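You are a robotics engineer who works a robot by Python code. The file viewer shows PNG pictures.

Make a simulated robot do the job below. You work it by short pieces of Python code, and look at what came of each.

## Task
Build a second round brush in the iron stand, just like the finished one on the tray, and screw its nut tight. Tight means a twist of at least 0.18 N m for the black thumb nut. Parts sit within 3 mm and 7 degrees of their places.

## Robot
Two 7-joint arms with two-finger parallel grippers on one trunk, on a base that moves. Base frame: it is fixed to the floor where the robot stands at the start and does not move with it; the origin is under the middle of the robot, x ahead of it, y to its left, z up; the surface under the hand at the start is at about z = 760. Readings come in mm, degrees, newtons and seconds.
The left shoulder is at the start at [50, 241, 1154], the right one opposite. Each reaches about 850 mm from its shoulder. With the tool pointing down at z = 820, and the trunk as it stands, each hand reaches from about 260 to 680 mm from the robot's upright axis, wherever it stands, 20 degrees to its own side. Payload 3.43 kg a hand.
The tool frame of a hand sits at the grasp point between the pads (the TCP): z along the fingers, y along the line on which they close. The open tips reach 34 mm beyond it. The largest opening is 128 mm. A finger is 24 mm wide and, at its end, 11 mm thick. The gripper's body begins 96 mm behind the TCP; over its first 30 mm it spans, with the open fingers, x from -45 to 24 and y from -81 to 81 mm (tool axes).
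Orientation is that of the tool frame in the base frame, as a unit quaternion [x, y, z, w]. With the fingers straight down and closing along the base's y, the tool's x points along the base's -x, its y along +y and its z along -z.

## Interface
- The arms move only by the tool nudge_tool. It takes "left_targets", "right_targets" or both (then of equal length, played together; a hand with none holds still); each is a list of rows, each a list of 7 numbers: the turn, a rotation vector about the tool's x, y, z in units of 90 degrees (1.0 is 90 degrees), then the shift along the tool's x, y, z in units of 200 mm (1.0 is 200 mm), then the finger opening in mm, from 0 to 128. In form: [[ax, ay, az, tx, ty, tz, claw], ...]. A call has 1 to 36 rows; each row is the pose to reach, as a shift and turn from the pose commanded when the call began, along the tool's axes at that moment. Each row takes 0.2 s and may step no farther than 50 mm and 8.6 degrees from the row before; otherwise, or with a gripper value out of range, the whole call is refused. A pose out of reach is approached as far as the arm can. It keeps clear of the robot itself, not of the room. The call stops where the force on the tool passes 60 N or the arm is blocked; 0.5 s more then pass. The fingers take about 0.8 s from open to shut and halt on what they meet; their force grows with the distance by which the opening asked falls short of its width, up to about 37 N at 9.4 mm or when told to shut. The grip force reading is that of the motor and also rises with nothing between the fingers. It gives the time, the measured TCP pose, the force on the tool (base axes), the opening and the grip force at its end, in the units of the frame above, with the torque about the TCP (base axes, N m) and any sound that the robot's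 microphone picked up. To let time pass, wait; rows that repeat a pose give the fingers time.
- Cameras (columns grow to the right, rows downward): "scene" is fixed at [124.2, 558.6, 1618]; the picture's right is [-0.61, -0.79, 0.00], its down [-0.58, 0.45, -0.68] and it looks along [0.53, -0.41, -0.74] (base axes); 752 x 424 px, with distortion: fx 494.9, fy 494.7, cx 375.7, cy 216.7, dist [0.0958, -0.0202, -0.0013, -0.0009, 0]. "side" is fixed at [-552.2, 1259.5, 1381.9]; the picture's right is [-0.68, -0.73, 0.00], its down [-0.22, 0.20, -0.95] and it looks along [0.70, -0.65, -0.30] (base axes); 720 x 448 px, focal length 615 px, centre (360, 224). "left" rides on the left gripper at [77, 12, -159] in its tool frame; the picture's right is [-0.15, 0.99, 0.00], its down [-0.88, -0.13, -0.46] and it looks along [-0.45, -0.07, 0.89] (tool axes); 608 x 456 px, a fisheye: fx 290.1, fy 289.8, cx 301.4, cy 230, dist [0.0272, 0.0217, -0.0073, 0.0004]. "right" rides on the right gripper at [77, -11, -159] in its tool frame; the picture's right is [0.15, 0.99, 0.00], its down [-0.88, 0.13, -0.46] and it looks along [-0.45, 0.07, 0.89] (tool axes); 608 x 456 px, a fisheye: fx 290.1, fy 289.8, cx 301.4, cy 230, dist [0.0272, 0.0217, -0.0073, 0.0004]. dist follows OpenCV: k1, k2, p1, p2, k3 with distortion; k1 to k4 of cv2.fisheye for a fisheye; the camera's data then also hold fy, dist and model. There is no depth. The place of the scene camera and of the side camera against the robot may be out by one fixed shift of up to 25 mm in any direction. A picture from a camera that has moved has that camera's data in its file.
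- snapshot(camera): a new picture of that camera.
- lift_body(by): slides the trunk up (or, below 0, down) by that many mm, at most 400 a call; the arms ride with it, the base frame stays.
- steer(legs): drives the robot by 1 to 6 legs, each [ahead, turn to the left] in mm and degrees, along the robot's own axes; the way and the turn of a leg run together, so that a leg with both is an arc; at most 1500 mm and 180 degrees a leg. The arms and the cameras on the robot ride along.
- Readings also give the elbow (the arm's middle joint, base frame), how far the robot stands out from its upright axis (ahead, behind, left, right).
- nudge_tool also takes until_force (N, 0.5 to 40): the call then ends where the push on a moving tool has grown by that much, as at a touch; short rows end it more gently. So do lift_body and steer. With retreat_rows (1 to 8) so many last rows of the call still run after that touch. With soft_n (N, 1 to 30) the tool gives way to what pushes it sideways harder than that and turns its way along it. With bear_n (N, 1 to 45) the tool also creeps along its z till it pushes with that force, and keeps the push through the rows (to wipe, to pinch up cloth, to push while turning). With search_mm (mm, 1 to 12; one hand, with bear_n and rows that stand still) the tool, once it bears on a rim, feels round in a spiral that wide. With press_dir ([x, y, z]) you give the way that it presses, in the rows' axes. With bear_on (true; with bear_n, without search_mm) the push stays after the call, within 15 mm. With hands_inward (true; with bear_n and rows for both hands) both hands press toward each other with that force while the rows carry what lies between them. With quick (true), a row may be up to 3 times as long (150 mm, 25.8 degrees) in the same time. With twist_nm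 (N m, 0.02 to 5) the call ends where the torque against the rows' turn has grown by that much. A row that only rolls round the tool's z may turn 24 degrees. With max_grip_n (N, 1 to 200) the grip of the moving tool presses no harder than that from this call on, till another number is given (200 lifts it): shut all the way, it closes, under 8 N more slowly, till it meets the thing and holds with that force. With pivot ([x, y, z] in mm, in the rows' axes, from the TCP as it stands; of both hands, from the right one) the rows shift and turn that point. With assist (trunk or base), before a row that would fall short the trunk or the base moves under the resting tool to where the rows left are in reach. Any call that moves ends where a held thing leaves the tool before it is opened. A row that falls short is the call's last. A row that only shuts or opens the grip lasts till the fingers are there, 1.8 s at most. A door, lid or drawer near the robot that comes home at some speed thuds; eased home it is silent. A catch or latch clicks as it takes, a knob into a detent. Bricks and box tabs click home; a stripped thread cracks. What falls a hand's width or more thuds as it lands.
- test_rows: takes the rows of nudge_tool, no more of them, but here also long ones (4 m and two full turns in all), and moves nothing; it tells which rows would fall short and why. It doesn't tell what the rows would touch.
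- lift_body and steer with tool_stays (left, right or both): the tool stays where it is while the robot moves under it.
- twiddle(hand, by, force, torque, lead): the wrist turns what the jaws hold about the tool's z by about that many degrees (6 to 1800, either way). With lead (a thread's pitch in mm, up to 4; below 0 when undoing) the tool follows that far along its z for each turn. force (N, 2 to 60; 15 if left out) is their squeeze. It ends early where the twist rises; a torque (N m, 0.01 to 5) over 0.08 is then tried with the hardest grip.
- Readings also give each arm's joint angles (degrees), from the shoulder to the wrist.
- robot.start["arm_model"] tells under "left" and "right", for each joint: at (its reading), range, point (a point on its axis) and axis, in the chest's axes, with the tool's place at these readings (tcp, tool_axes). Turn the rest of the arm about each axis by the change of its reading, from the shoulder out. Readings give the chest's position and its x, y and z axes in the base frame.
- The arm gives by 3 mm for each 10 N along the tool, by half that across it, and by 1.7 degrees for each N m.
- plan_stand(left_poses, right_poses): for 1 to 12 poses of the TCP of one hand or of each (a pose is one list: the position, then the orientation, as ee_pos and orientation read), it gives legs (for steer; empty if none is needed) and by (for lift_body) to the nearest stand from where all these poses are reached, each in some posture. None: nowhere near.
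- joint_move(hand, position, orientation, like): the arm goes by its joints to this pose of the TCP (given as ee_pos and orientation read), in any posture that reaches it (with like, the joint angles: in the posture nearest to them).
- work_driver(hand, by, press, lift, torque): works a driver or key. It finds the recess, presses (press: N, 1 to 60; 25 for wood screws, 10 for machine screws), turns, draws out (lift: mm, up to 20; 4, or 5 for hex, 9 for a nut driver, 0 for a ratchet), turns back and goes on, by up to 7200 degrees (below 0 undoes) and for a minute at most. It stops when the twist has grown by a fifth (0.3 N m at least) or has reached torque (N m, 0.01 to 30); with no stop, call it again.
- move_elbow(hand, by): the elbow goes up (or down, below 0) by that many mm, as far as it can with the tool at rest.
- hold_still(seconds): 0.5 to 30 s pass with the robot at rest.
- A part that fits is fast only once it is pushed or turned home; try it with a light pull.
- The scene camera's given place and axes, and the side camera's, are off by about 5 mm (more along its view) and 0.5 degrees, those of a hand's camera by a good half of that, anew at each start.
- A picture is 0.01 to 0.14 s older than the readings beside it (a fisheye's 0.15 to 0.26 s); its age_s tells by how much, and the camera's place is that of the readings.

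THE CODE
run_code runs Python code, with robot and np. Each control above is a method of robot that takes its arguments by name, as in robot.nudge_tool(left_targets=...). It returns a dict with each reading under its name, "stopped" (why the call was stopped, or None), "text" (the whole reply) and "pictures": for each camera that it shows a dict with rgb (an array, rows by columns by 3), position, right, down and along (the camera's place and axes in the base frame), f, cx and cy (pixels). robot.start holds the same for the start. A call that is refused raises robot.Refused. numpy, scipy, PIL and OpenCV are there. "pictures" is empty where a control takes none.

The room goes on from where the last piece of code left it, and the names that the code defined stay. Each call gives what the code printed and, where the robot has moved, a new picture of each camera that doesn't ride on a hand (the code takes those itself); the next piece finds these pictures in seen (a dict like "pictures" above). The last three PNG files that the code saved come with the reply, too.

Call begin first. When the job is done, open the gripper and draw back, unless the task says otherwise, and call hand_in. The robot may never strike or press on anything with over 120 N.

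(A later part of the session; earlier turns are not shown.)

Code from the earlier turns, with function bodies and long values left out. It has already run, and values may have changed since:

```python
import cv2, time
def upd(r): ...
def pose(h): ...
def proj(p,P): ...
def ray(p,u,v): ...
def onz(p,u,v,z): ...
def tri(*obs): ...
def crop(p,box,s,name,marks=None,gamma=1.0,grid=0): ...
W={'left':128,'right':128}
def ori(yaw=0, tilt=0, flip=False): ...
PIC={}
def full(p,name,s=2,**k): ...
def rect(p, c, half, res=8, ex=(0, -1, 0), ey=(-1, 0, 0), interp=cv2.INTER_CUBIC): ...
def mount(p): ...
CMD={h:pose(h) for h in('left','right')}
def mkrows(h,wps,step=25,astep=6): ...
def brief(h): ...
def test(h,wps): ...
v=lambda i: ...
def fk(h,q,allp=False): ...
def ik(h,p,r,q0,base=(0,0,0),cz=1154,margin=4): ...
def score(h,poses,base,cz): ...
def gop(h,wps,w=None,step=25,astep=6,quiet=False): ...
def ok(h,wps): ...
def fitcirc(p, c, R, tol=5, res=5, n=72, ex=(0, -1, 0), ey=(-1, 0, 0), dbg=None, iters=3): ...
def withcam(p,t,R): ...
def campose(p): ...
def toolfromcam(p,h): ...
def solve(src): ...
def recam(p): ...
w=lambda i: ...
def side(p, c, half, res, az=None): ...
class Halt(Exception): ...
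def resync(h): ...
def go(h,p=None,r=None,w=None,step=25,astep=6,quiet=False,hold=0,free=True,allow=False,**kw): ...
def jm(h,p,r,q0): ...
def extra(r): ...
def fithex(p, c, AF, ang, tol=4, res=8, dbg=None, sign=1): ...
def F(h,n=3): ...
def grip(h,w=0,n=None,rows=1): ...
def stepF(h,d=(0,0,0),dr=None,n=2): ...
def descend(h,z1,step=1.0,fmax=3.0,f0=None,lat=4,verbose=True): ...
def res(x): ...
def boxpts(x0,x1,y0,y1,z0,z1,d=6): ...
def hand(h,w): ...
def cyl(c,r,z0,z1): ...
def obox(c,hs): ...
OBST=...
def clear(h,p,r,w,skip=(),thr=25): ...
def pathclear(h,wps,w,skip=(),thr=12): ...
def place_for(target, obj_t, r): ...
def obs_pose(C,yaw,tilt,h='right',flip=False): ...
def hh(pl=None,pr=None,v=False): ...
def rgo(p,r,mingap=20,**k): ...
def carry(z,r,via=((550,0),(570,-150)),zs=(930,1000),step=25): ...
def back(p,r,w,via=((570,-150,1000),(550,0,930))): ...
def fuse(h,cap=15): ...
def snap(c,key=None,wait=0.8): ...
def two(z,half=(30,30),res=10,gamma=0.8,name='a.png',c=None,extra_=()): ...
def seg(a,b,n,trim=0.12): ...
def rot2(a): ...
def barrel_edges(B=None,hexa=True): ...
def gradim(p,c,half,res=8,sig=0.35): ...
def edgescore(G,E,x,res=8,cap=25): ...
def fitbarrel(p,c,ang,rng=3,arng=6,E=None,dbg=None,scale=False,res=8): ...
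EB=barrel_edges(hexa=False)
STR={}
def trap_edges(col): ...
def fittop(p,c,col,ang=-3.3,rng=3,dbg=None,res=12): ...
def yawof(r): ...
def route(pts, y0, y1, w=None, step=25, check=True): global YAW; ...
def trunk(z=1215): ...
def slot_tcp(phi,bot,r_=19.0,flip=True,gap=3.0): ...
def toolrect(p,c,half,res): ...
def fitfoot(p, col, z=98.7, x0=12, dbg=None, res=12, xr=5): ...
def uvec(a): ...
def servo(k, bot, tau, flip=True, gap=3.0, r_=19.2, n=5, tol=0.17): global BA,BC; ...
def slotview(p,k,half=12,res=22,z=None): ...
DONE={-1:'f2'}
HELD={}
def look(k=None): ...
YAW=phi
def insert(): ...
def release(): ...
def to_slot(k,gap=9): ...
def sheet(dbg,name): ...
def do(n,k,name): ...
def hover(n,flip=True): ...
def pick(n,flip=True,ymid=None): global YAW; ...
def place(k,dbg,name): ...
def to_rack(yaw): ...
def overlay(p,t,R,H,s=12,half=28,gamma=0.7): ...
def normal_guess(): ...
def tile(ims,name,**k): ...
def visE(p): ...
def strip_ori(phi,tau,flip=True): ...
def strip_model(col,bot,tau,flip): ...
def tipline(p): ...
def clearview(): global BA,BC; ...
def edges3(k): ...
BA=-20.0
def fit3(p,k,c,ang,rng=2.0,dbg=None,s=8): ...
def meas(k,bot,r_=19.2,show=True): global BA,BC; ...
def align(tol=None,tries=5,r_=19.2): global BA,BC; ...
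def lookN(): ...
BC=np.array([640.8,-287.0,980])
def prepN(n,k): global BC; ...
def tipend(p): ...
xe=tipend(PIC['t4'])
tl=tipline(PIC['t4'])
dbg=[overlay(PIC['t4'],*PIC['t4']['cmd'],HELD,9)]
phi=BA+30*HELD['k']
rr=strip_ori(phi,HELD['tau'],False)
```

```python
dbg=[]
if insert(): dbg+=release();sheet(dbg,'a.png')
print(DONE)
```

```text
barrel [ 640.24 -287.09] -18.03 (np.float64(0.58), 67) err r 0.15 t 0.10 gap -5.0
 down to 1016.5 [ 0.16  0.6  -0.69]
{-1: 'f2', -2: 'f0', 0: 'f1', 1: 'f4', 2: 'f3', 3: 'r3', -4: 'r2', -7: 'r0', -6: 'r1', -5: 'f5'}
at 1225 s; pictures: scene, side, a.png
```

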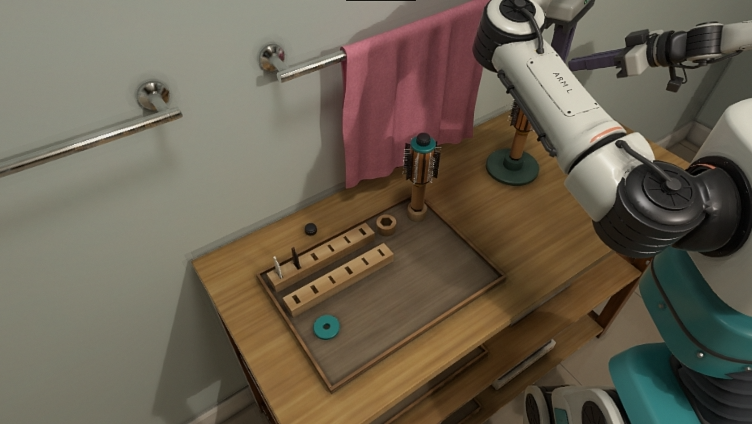

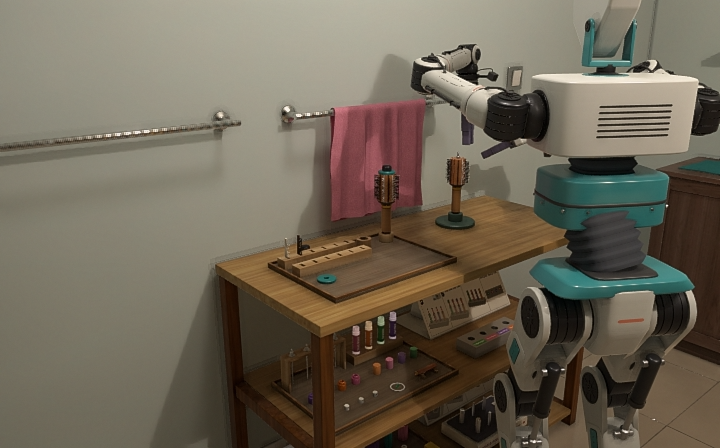

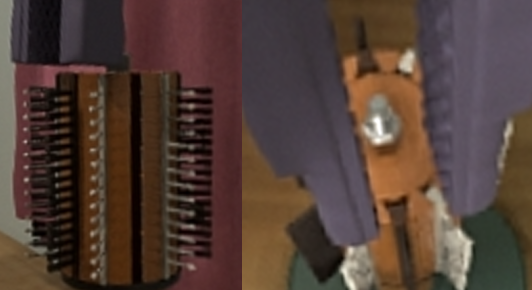

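```python
def prepN(n,k):
    global BC
    assert (STR[n][1]=='W')==(k%2==0) and k not in DONE and n not in DONE.values()
    to_rack(-3.3);dbg=pick(n,flip=False);normal_guess()
    xe=tipend(PIC['t4']);print('foot x from top',HELD['bot'][0],'from tip',xe-18.6)
    if HELD['col']=='B':HELD['bot'][0]=xe-18.6
    tl=tipline(PIC['t4']);HELD['tw']=float(np.clip(np.degrees(np.arctan2(np.median(tl.mean(1))+0.2,18.2)),-8,8));print(tl.T,HELD)
    dbg.append(overlay(PIC['t4'],*PIC['t4']['cmd'],HELD,9))
    to_slot(k,gap=12);dbg+=clearview()
    phi=BA+30*k;rr=strip_ori(phi,HELD['tau'],False)
    go('left',BC+19.4*uvec(phi)+[0,0,12]-rr.apply(HELD['bot']),rr,quiet=True,free=False,step=12);stepF('left',(0,0,-3))
    return dbg
dbg=prepN('r4',-3)
try: print(align(r_=19.4))
finally: tile(dbg+lookN(),'a.png',cross=False)
```

```text
r4 B back edge (array([702.59, 310.94, 847.  ]), np.float64(0.48)) expected [700.19 310.34 847.  ]
 top in tool [-7.38 -0.52 19.  ] 0.46
 width 5.6 F [-0.32  0.05 -0.07]
foot x from top -11.340044316180583 from tip -11.400000000000002
[[-1.6  -1.5  -1.5  -1.45]
 [ 1.55  1.65  1.75  1.9 ]] {'n': 'r4', 'col': 'B', 'flip': False, 'top': array([-7.38, -0.52, 19.  ]), 'tau': -2.85, 'bot': array([-11.4,  -0.2,  98.2]), 'tw': 0.9443504035796334}
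 clear view (array([ 640.85, -286.45,  980.  ]), np.float64(-18.29), np.float64(0.89)) 216
 align [(-0.7, 0.68), (0.07, 0.18), (-0.19, -0.21), (0.04, 0.06)] BC [ 640.29 -287.99] -18.29
True
at 1273 s; pictures: scene, side, a.png
```

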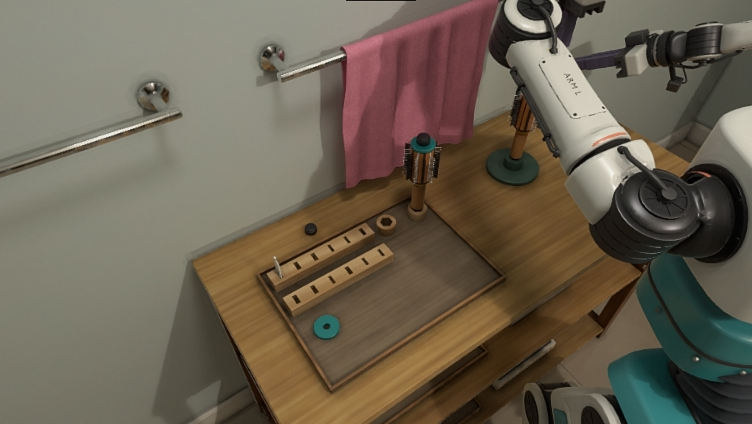

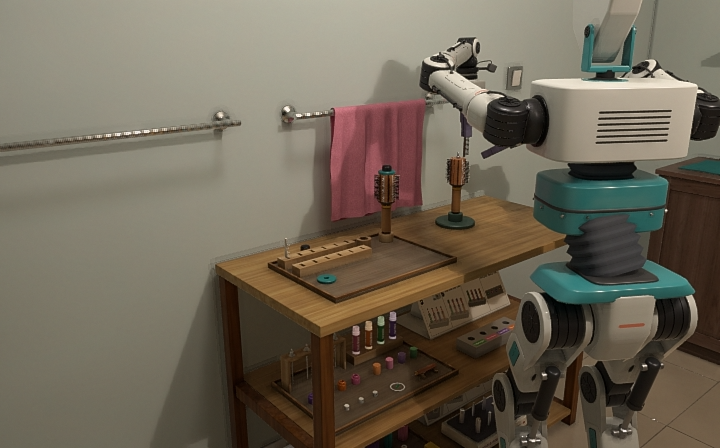

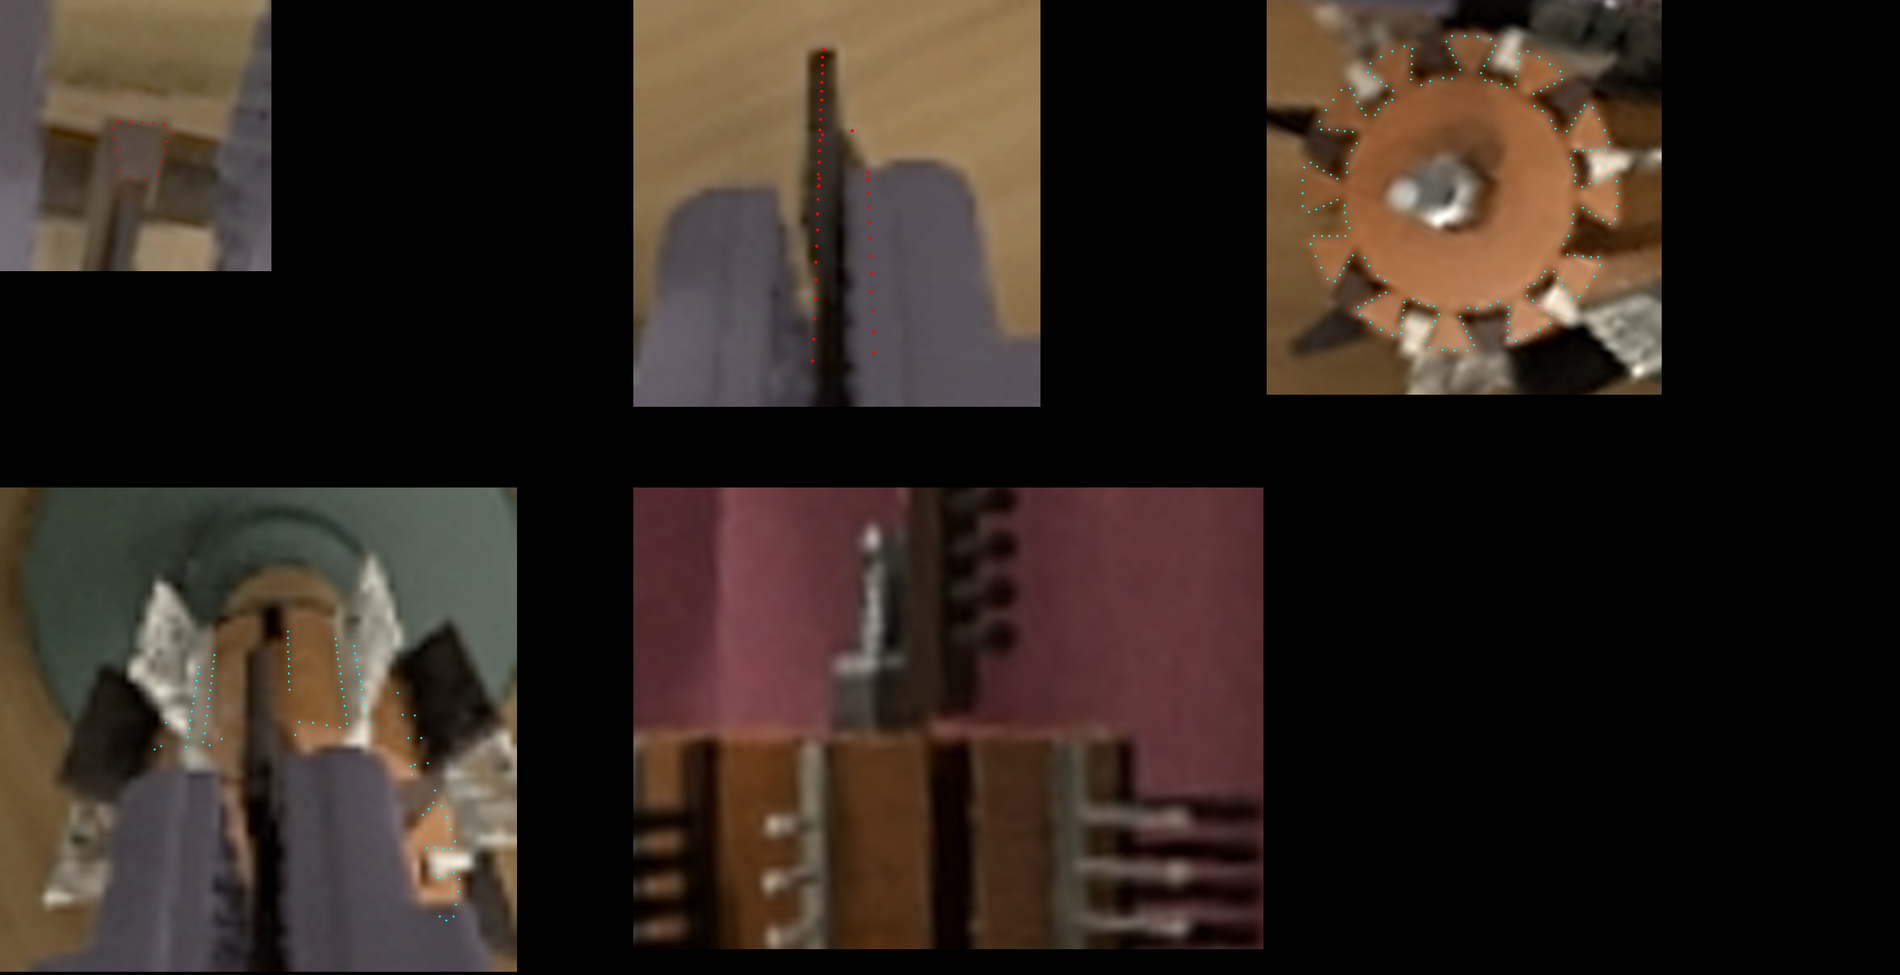

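```python
dbg=[]
if insert():
    dbg+=release();sheet(dbg,'b.png');print(DONE)
    dbg=prepN('r5',4)
    try: print(align(r_=19.3))
    finally: tile(dbg+lookN(),'a.png',cross=False)
```

```text
barrel [ 640.41 -287.3 ] -18.29 (np.float64(0.53), 81) err r 0.94 t 0.16 gap -5.0
 down to 1016.5 [-0.17  0.28 -0.28]
{-1: 'f2', -2: 'f0', 0: 'f1', 1: 'f4', 2: 'f3', 3: 'r3', -4: 'r2', -7: 'r0', -6: 'r1', -5: 'f5', -3: 'r4'}
r5 W back edge (array([704.29, 350.57, 847.  ]), np.float64(0.76)) expected [702.49 350.27 847.  ]
 top in tool [-7.31  0.68 19.  ] 0.78
 width 3.5 F [ 0.19 -0.1   0.03]
foot x from top -11.2709674838291 from tip -10.650000000000002
[[-0.35 -0.1  -0.15 -0.15]
 [ 1.75  1.7   1.75  2.05]] {'n': 'r5', 'col': 'W', 'flip': False, 'top': array([-7.31,  0.68, 19.  ]), 'tau': -2.85, 'bot': array([-11.27,  -0.2 ,  98.2 ]), 'tw': 3.144957464698022}
 clear view (array([ 640.54, -286.12,  980.  ]), np.float64(-18.86), np.float64(0.87)) 216
 align [(-0.51, -0.38), (-0.73, -0.59), (-0.13, -0.18), (-0.23, 0.12)] BC [ 640.61 -286.6 ] -18.86
True
at 1345 s; pictures: scene, side, b.png, a.png
```

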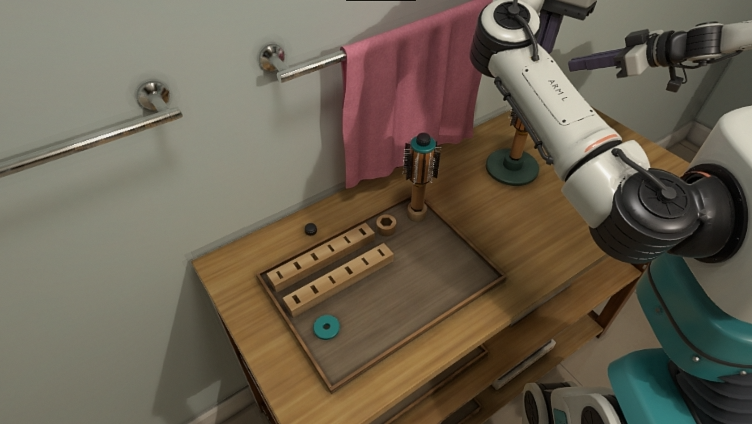

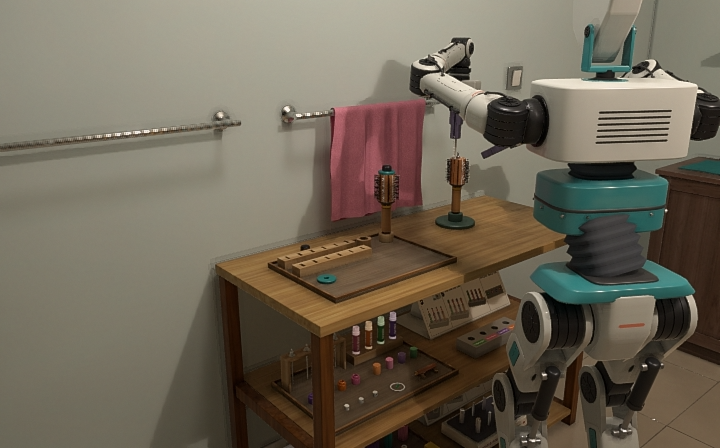

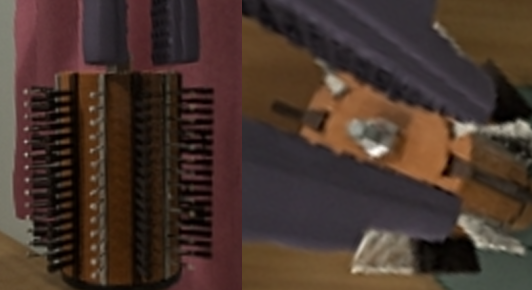

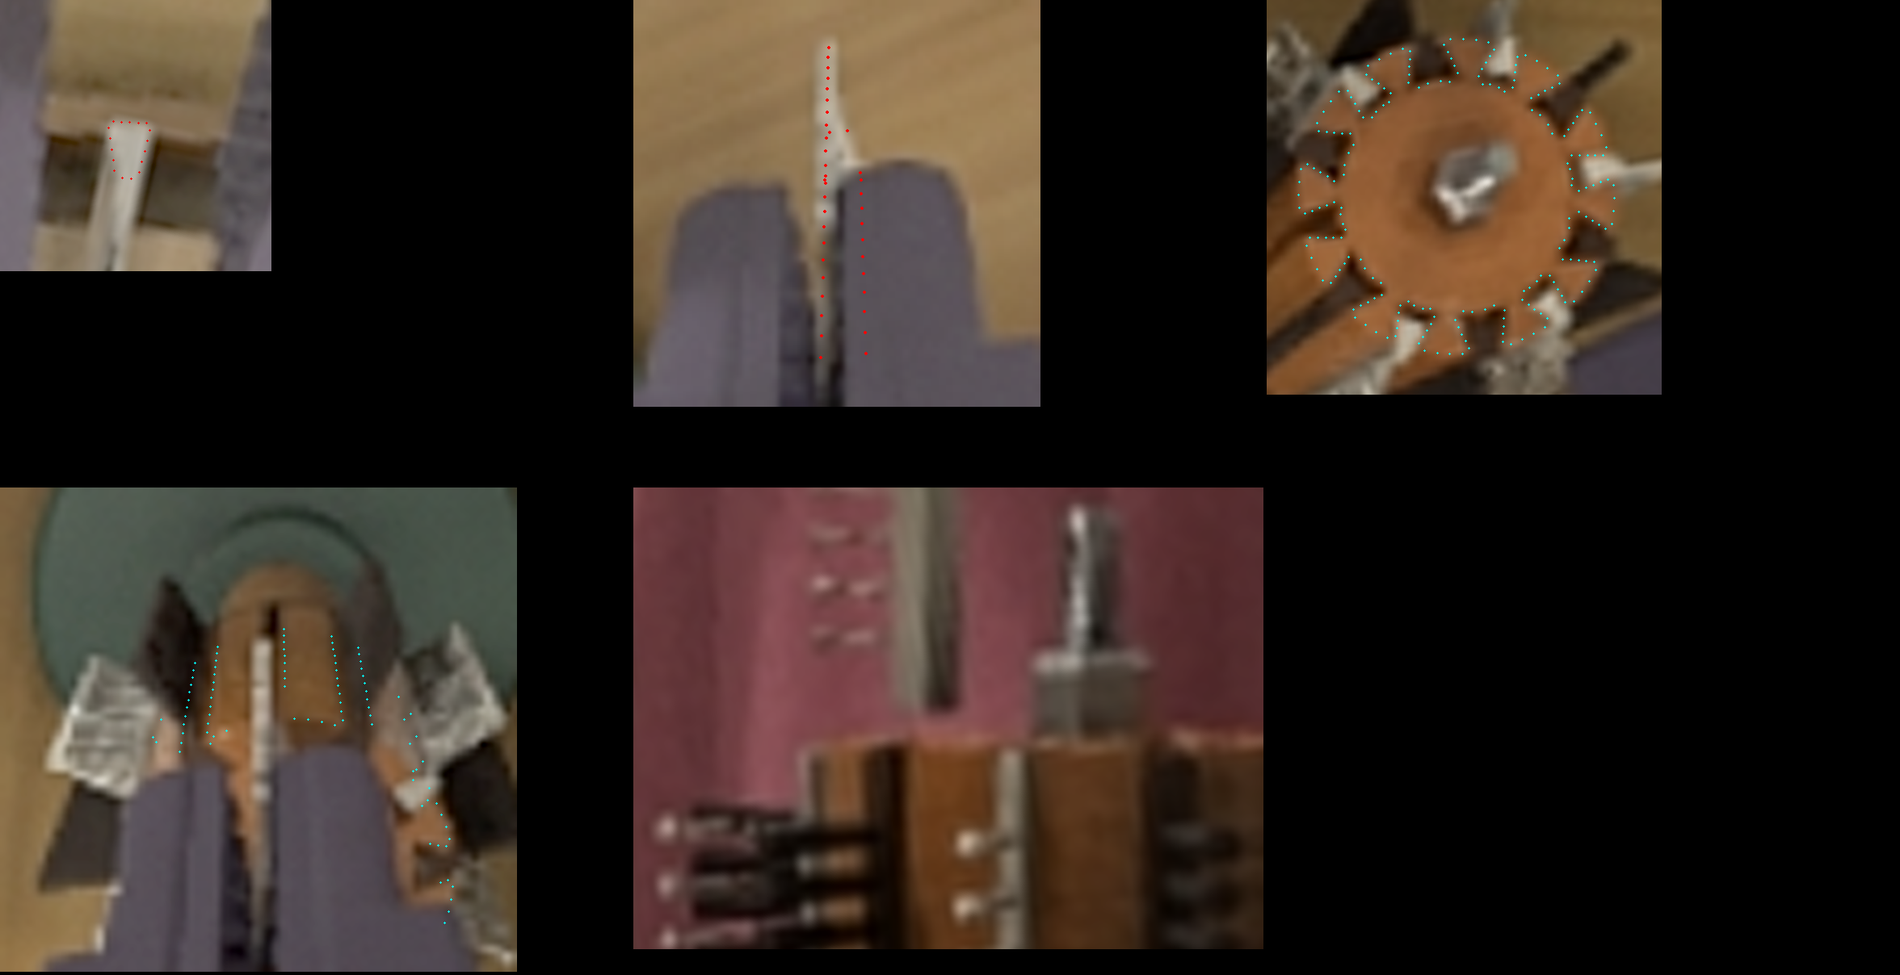

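```python
dbg=[]
if insert():
    dbg+=release();print(DONE)
    go('left',(BC[0]+10,BC[1]-70,1065),ori(YAW,0),w=50)
    p=snap('left','oC');o=fitbarrel(p,BC,BA,E=EB);print(o)
    a=snap('right',wait=0)
    tile([rect(p,o[0],45,8),side(a,(641,-287,945),(55,62),6)],'a.png',cross=False,gamma=0.8)
```

```text
barrel [ 640.25 -287.25] -18.86 (np.float64(0.58), 82) err r 0.43 t -0.36 gap -5.0
 down to 1016.5 [ 0.03 -1.08  0.11]
{-1: 'f2', -2: 'f0', 0: 'f1', 1: 'f4', 2: 'f3', 3: 'r3', -4: 'r2', -7: 'r0', -6: 'r1', -5: 'f5', -3: 'r4', 4: 'r5'}
left pos [ 649.9 -355.7 1064.4] -cmd [-0.35  1.55 -0.6 ] [0.04 0.41 0.06] F [0.0, 0.1, -1.1] T [0.03, -0.02, 0.02] w 50.6 g 0.1 J [ 103    3  -91   28   96 -102  -18] stop None
(array([ 641.21, -288.91,  980.  ]), np.float64(-18.83), np.float64(0.913))
at 1371 s; pictures: scene, side, a.png
```

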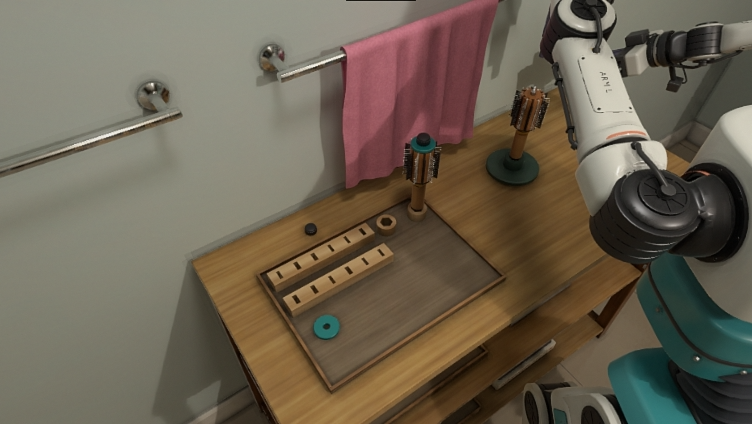

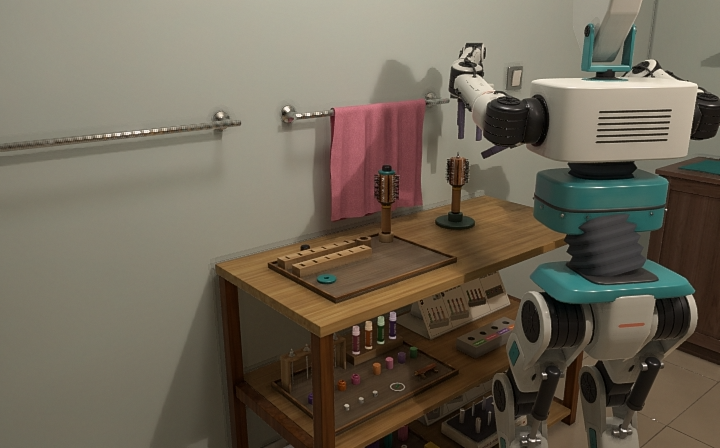

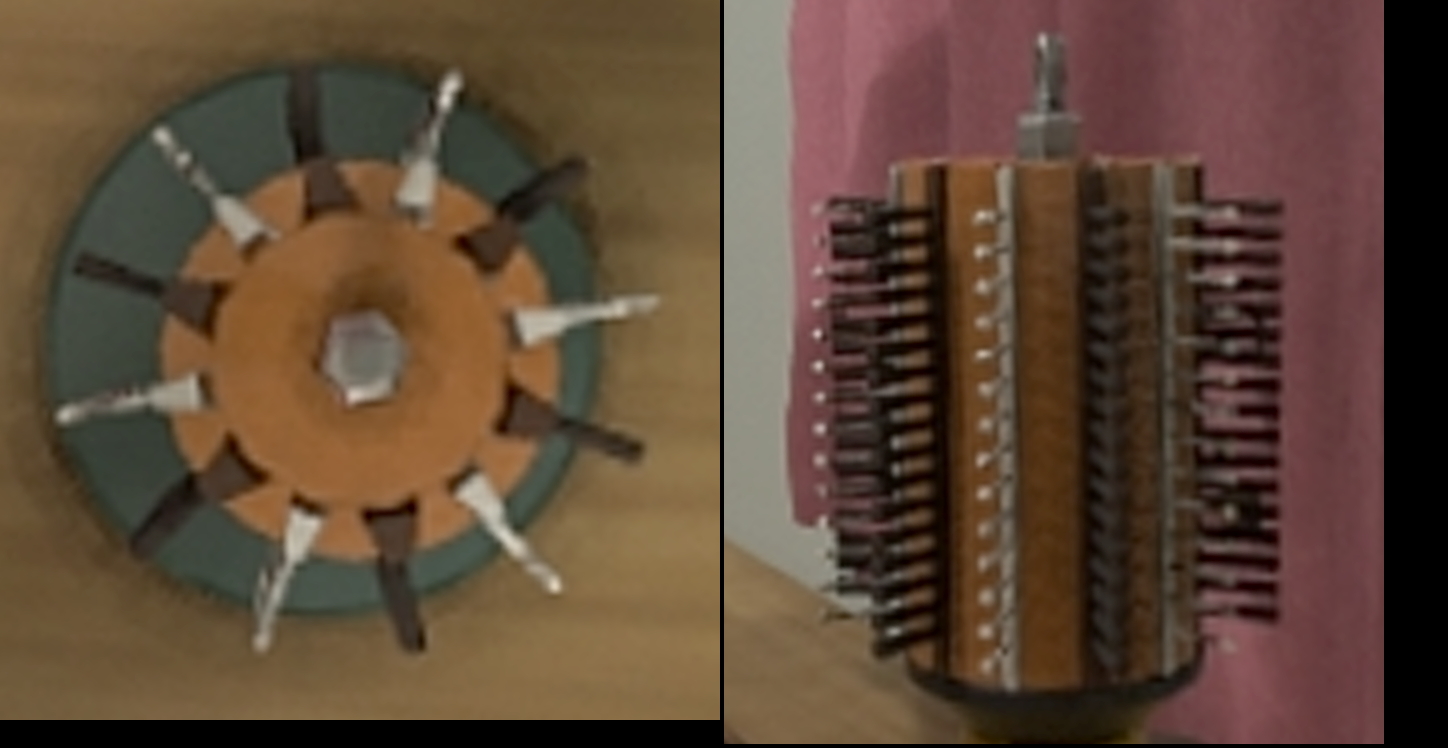

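```python
go('left',(620,-270,1065),quiet=True)
OBST['rackF']=obox((621,253,780),(20,108,14));OBST['rackB']=obox((690,250,780),(20,108,14))
to_rack(-48)
CP=np.array([551.5,336.7,775.5]);rC=ori(-48,0)
go('left',(CP[0],CP[1],900),rC,w=62,quiet=True);go('left',(CP[0],CP[1],835))
p=snap('left','g0');dbg=[];o=fitcirc(p,CP,24.5,tol=3,res=6,dbg=dbg);print(o,fitcirc(p,CP,6.3,tol=2,res=8,dbg=dbg))
im=rect(p,(CP[0],CP[1],778),70,5).copy()
for q in rC.apply(hand('left',62)['tip'])+CP: cv2.circle(im,(int(350-(q[1]-CP[1])*5),int(350-(q[0]-CP[0])*5)),1,(255,0,0),-1)
tile([im,dbg[0],side(PIC['w6'],(551.5,336.7,772),(35,25),9),side(PIC['b2'],(669,8.5,978),(35,25),9)],'a.png',cols=2,gamma=0.8)
```

```text
left pos [550.7 337.1 834.1] -cmd [-0.8  0.4 -0.9] [-0.04 -0.09  0.09] F [-0.6, 0.0, -0.1] T [0.01, 0.0, 0.01] w 61.3 g 0.1 J [  98  125 -110  100   83  -78  -37] stop None
(array([552.39, 337.49, 775.5 ]), np.float64(24.538925879057913), np.float64(0.20090077254443095)) (array([552.44, 337.45, 775.5 ]), np.float64(6.5558792736936615), np.float64(0.2933012508451234))
at 1383 s; pictures: scene, side, a.png
```

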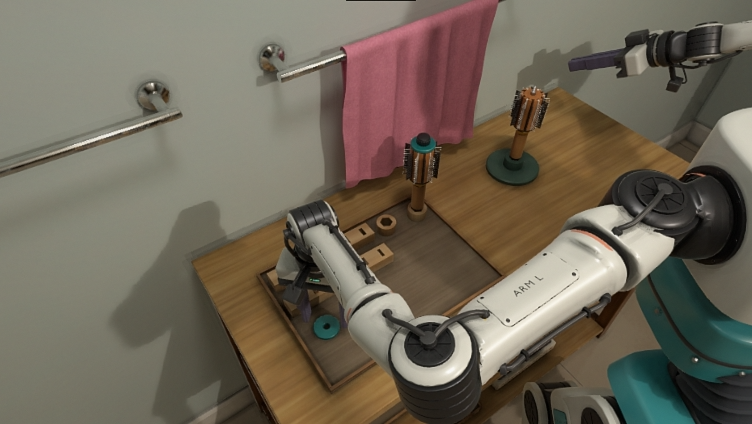

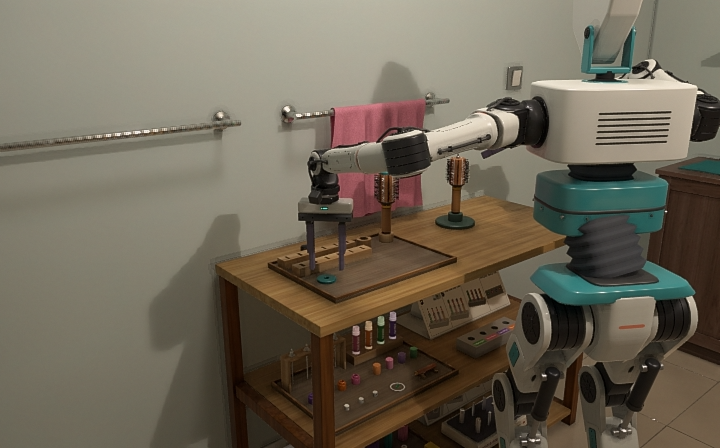

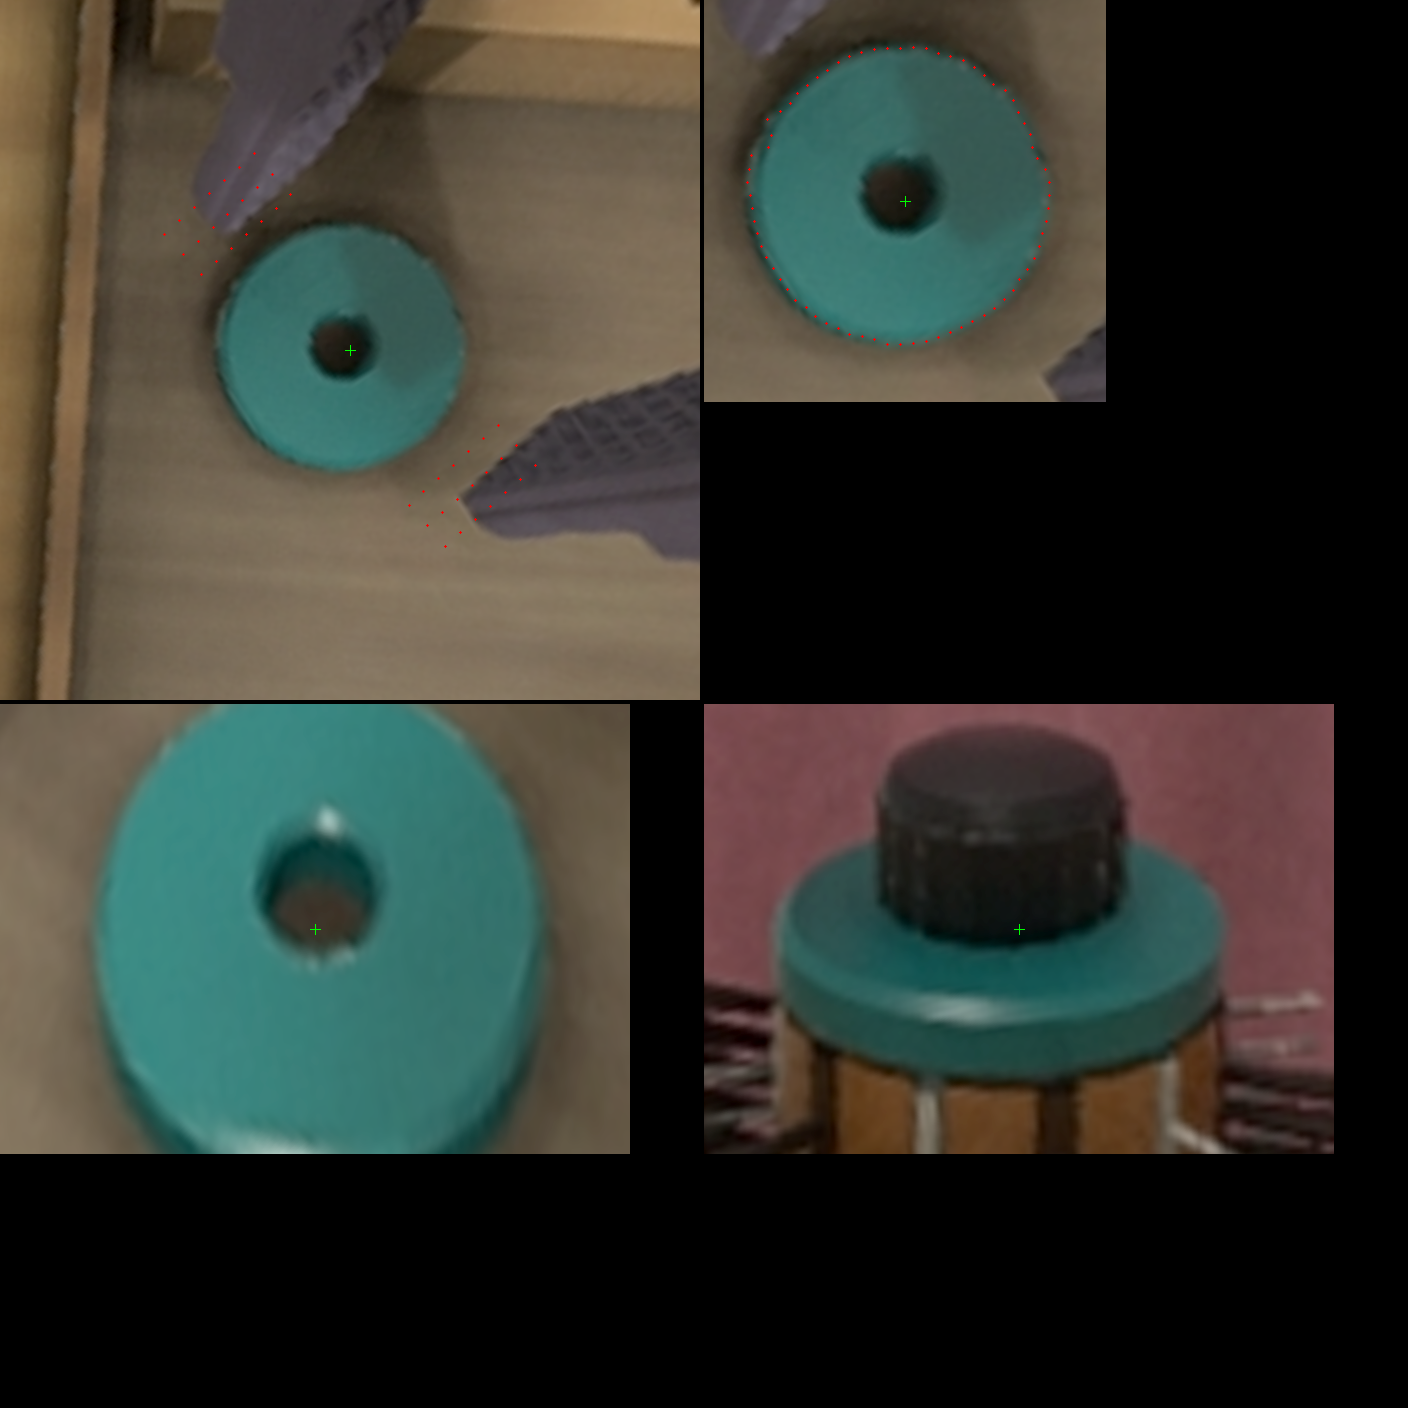

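```python
import inspect
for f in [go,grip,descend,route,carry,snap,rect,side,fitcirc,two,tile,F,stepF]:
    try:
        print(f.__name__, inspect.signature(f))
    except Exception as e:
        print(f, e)
print(CMD['left'][0], pose('left')[0], W, YAW)
p=snap('left','cap0')
tile([full(p), rect(p,np.array([552.4,337.5,775.5]),60,0.2)],'a.png',2)
```

```text
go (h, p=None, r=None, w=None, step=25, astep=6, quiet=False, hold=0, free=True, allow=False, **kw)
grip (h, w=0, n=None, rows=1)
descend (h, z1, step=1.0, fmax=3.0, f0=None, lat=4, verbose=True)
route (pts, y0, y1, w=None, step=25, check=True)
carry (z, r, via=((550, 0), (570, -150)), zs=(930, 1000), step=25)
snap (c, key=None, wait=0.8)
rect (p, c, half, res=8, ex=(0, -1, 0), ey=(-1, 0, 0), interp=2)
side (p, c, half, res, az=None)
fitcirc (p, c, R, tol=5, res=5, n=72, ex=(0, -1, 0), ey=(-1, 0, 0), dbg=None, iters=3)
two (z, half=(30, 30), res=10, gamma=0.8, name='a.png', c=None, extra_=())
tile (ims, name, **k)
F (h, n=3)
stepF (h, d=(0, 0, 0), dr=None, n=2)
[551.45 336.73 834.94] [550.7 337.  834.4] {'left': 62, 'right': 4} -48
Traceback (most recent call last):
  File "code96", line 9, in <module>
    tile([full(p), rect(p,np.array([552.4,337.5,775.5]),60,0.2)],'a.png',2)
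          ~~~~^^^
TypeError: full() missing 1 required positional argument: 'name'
at 1384 s; pictures: scene, side
```

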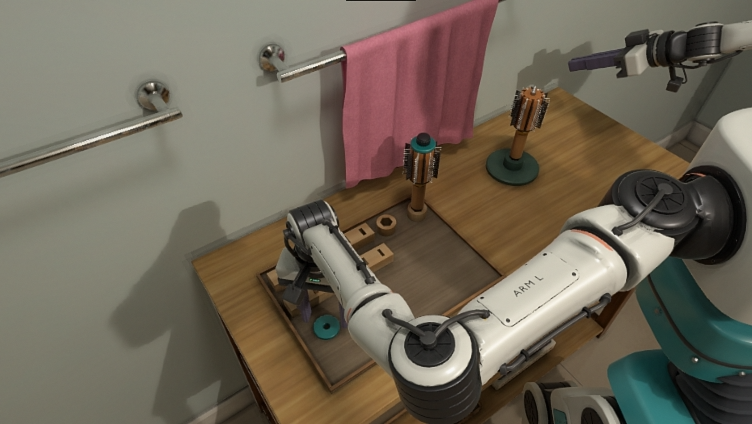

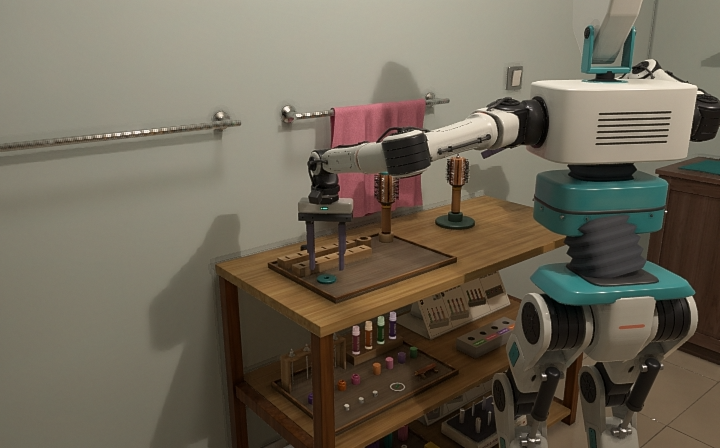

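```python
full(p,'a.png')
```

```text
at 1384 s; pictures: a.png
```

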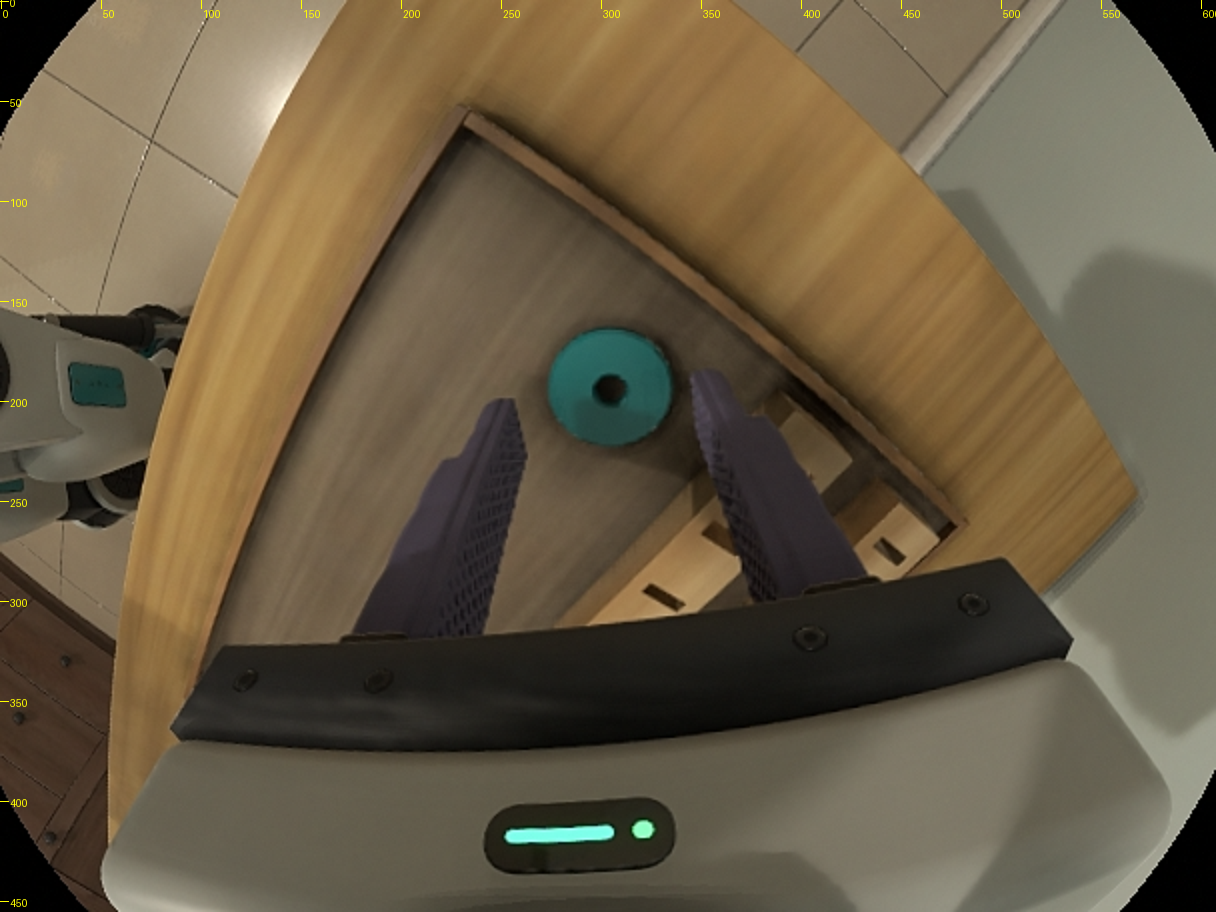

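```python
c=np.array([552.4,337.5,775.5])
dbg=[]
print(fitcirc(p,c,6.3,tol=2,dbg=dbg))
print(fitcirc(p,c-[0,0,3],24.5,tol=3,dbg=dbg))
tile([rect(p,c,32,12),rect(p,c,12,32)],'a.png',cols=2,gamma=0.6)
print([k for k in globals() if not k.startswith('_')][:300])
```

```text
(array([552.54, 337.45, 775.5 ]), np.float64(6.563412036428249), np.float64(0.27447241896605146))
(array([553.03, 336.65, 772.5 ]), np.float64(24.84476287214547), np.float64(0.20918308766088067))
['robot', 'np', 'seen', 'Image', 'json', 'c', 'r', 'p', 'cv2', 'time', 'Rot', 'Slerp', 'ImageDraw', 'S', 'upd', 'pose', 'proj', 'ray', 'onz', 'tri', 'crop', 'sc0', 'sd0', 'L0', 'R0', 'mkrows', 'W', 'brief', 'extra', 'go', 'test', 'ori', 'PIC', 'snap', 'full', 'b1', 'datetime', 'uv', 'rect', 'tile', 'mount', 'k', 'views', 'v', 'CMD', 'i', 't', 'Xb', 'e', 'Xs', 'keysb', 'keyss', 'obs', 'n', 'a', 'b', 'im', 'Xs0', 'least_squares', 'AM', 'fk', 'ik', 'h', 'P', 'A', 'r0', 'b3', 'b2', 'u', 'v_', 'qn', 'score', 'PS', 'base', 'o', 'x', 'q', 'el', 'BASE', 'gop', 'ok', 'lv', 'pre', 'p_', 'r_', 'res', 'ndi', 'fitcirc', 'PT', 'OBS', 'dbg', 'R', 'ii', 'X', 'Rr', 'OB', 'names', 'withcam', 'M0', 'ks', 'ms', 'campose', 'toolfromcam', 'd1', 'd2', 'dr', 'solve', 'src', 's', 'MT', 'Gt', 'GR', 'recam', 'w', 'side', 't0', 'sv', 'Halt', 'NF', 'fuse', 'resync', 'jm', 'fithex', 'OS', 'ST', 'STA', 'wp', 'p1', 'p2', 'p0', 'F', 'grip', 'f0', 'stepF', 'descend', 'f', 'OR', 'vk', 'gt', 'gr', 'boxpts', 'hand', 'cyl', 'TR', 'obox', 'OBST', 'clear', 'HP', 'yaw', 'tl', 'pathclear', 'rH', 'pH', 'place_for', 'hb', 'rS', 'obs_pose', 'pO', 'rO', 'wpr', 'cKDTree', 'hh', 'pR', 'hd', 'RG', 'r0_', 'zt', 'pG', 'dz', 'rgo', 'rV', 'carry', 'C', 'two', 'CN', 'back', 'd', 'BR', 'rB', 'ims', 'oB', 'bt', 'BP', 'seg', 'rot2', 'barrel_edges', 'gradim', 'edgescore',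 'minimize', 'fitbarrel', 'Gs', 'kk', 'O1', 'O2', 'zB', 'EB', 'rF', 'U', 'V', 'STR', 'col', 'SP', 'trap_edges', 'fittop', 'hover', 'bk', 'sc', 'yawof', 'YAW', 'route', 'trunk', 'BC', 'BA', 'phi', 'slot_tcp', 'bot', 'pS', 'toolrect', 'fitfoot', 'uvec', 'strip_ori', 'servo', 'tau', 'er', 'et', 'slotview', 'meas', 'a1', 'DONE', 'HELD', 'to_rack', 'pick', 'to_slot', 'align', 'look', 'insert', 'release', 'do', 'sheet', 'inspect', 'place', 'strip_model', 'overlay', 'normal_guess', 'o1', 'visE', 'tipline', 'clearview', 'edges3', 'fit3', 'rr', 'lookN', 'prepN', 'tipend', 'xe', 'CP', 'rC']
at 1384 s; pictures: a.png
```

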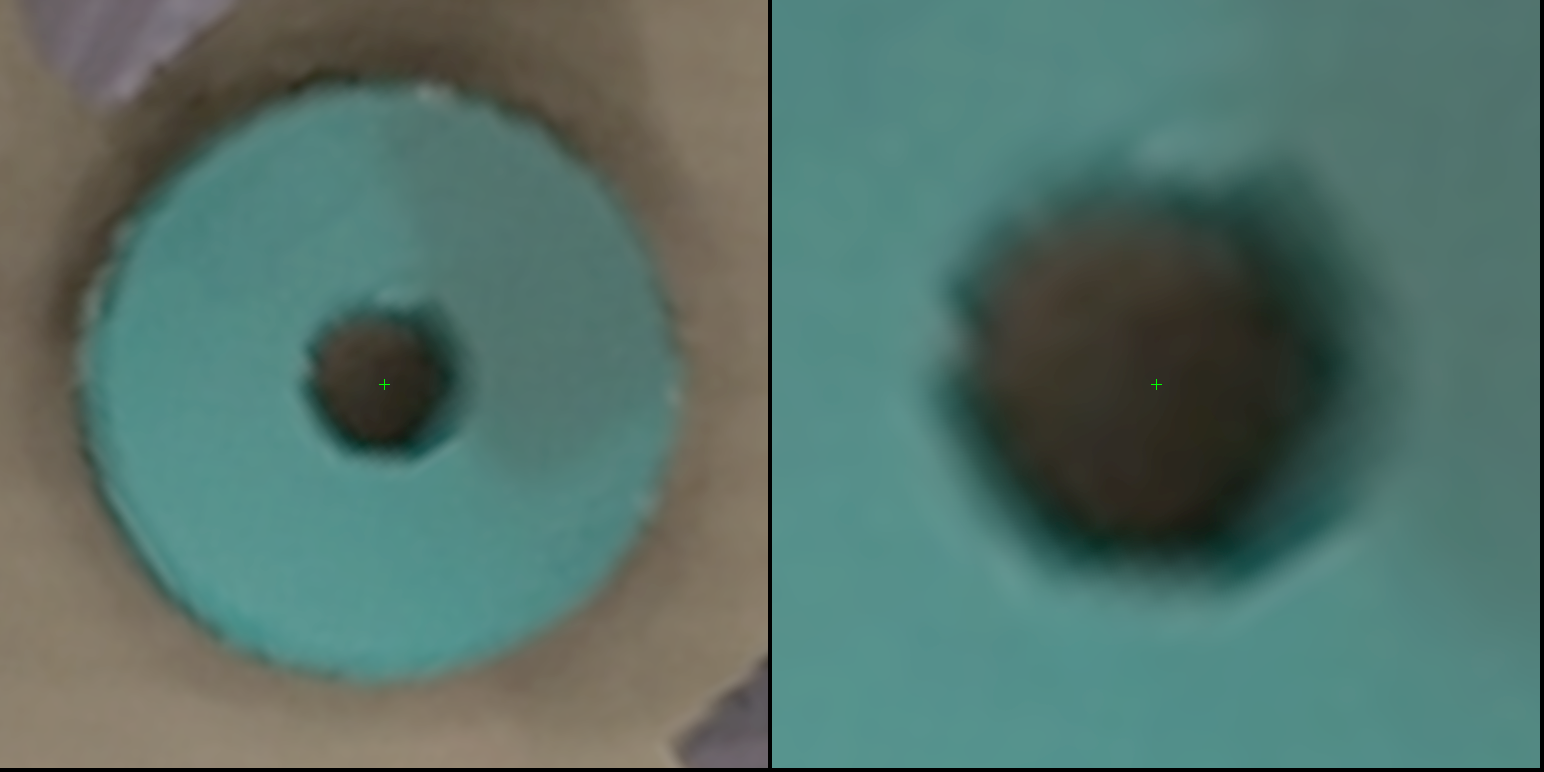

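```python
xe=rC.apply([1,0,0]);print(xe)
tgt=np.array([552.5,337.3,812])
go('left',tgt,rC,step=10)
print(CMD['left'][0],pose('left')[0])
f=descend('left',802.6,step=1.5,fmax=2.5)
p=snap('left','cap1')
c=np.array([552.4,337.5,775.5])
print(fitcirc(p,c,6.3,tol=2), fitcirc(p,c-[0,0,3],24.5,tol=3), CMD['left'][0],pose('left')[0])
tile([rect(p,c,50,10)],'a.png',cols=1,gamma=0.6)
```

```text
[-0.67  0.74  0.  ]
left pos [552.1 337.7 814.2] -cmd [-0.4  0.4  2.2] [ 0.01 -0.26  0.1 ] F [-0.4, -0.2, 0.1] T [0.02, 0.01, 0.0] w 61.3 g 0.0 J [ 101  124 -116   98   81  -74  -38] stop None
[552.47 337.33 812.15] [552.1 337.7 814.2]
[[810.6, 0.1, -0.0, 0.4], [809.1, -0.3, 0.4, -0.4], [807.6, -0.0, 0.2, 0.4], [806.1, 0.4, -0.3, -0.8], [804.6, 0.9, 0.3, 0.0], [803.1, 0.9, -0.1, 0.4], [802.6, 0.4, 0.1, 0.0]]
(array([551.65, 336.78, 775.5 ]), np.float64(6.735122491234384), np.float64(0.25475048240294873)) (array([552.15, 336.5 , 772.5 ]), np.float64(24.794020186827304), np.float64(0.19784080230542322)) [552.47 337.33 802.6 ] [552.3 336.6 803.3]
at 1391 s; pictures: scene, side, a.png
```

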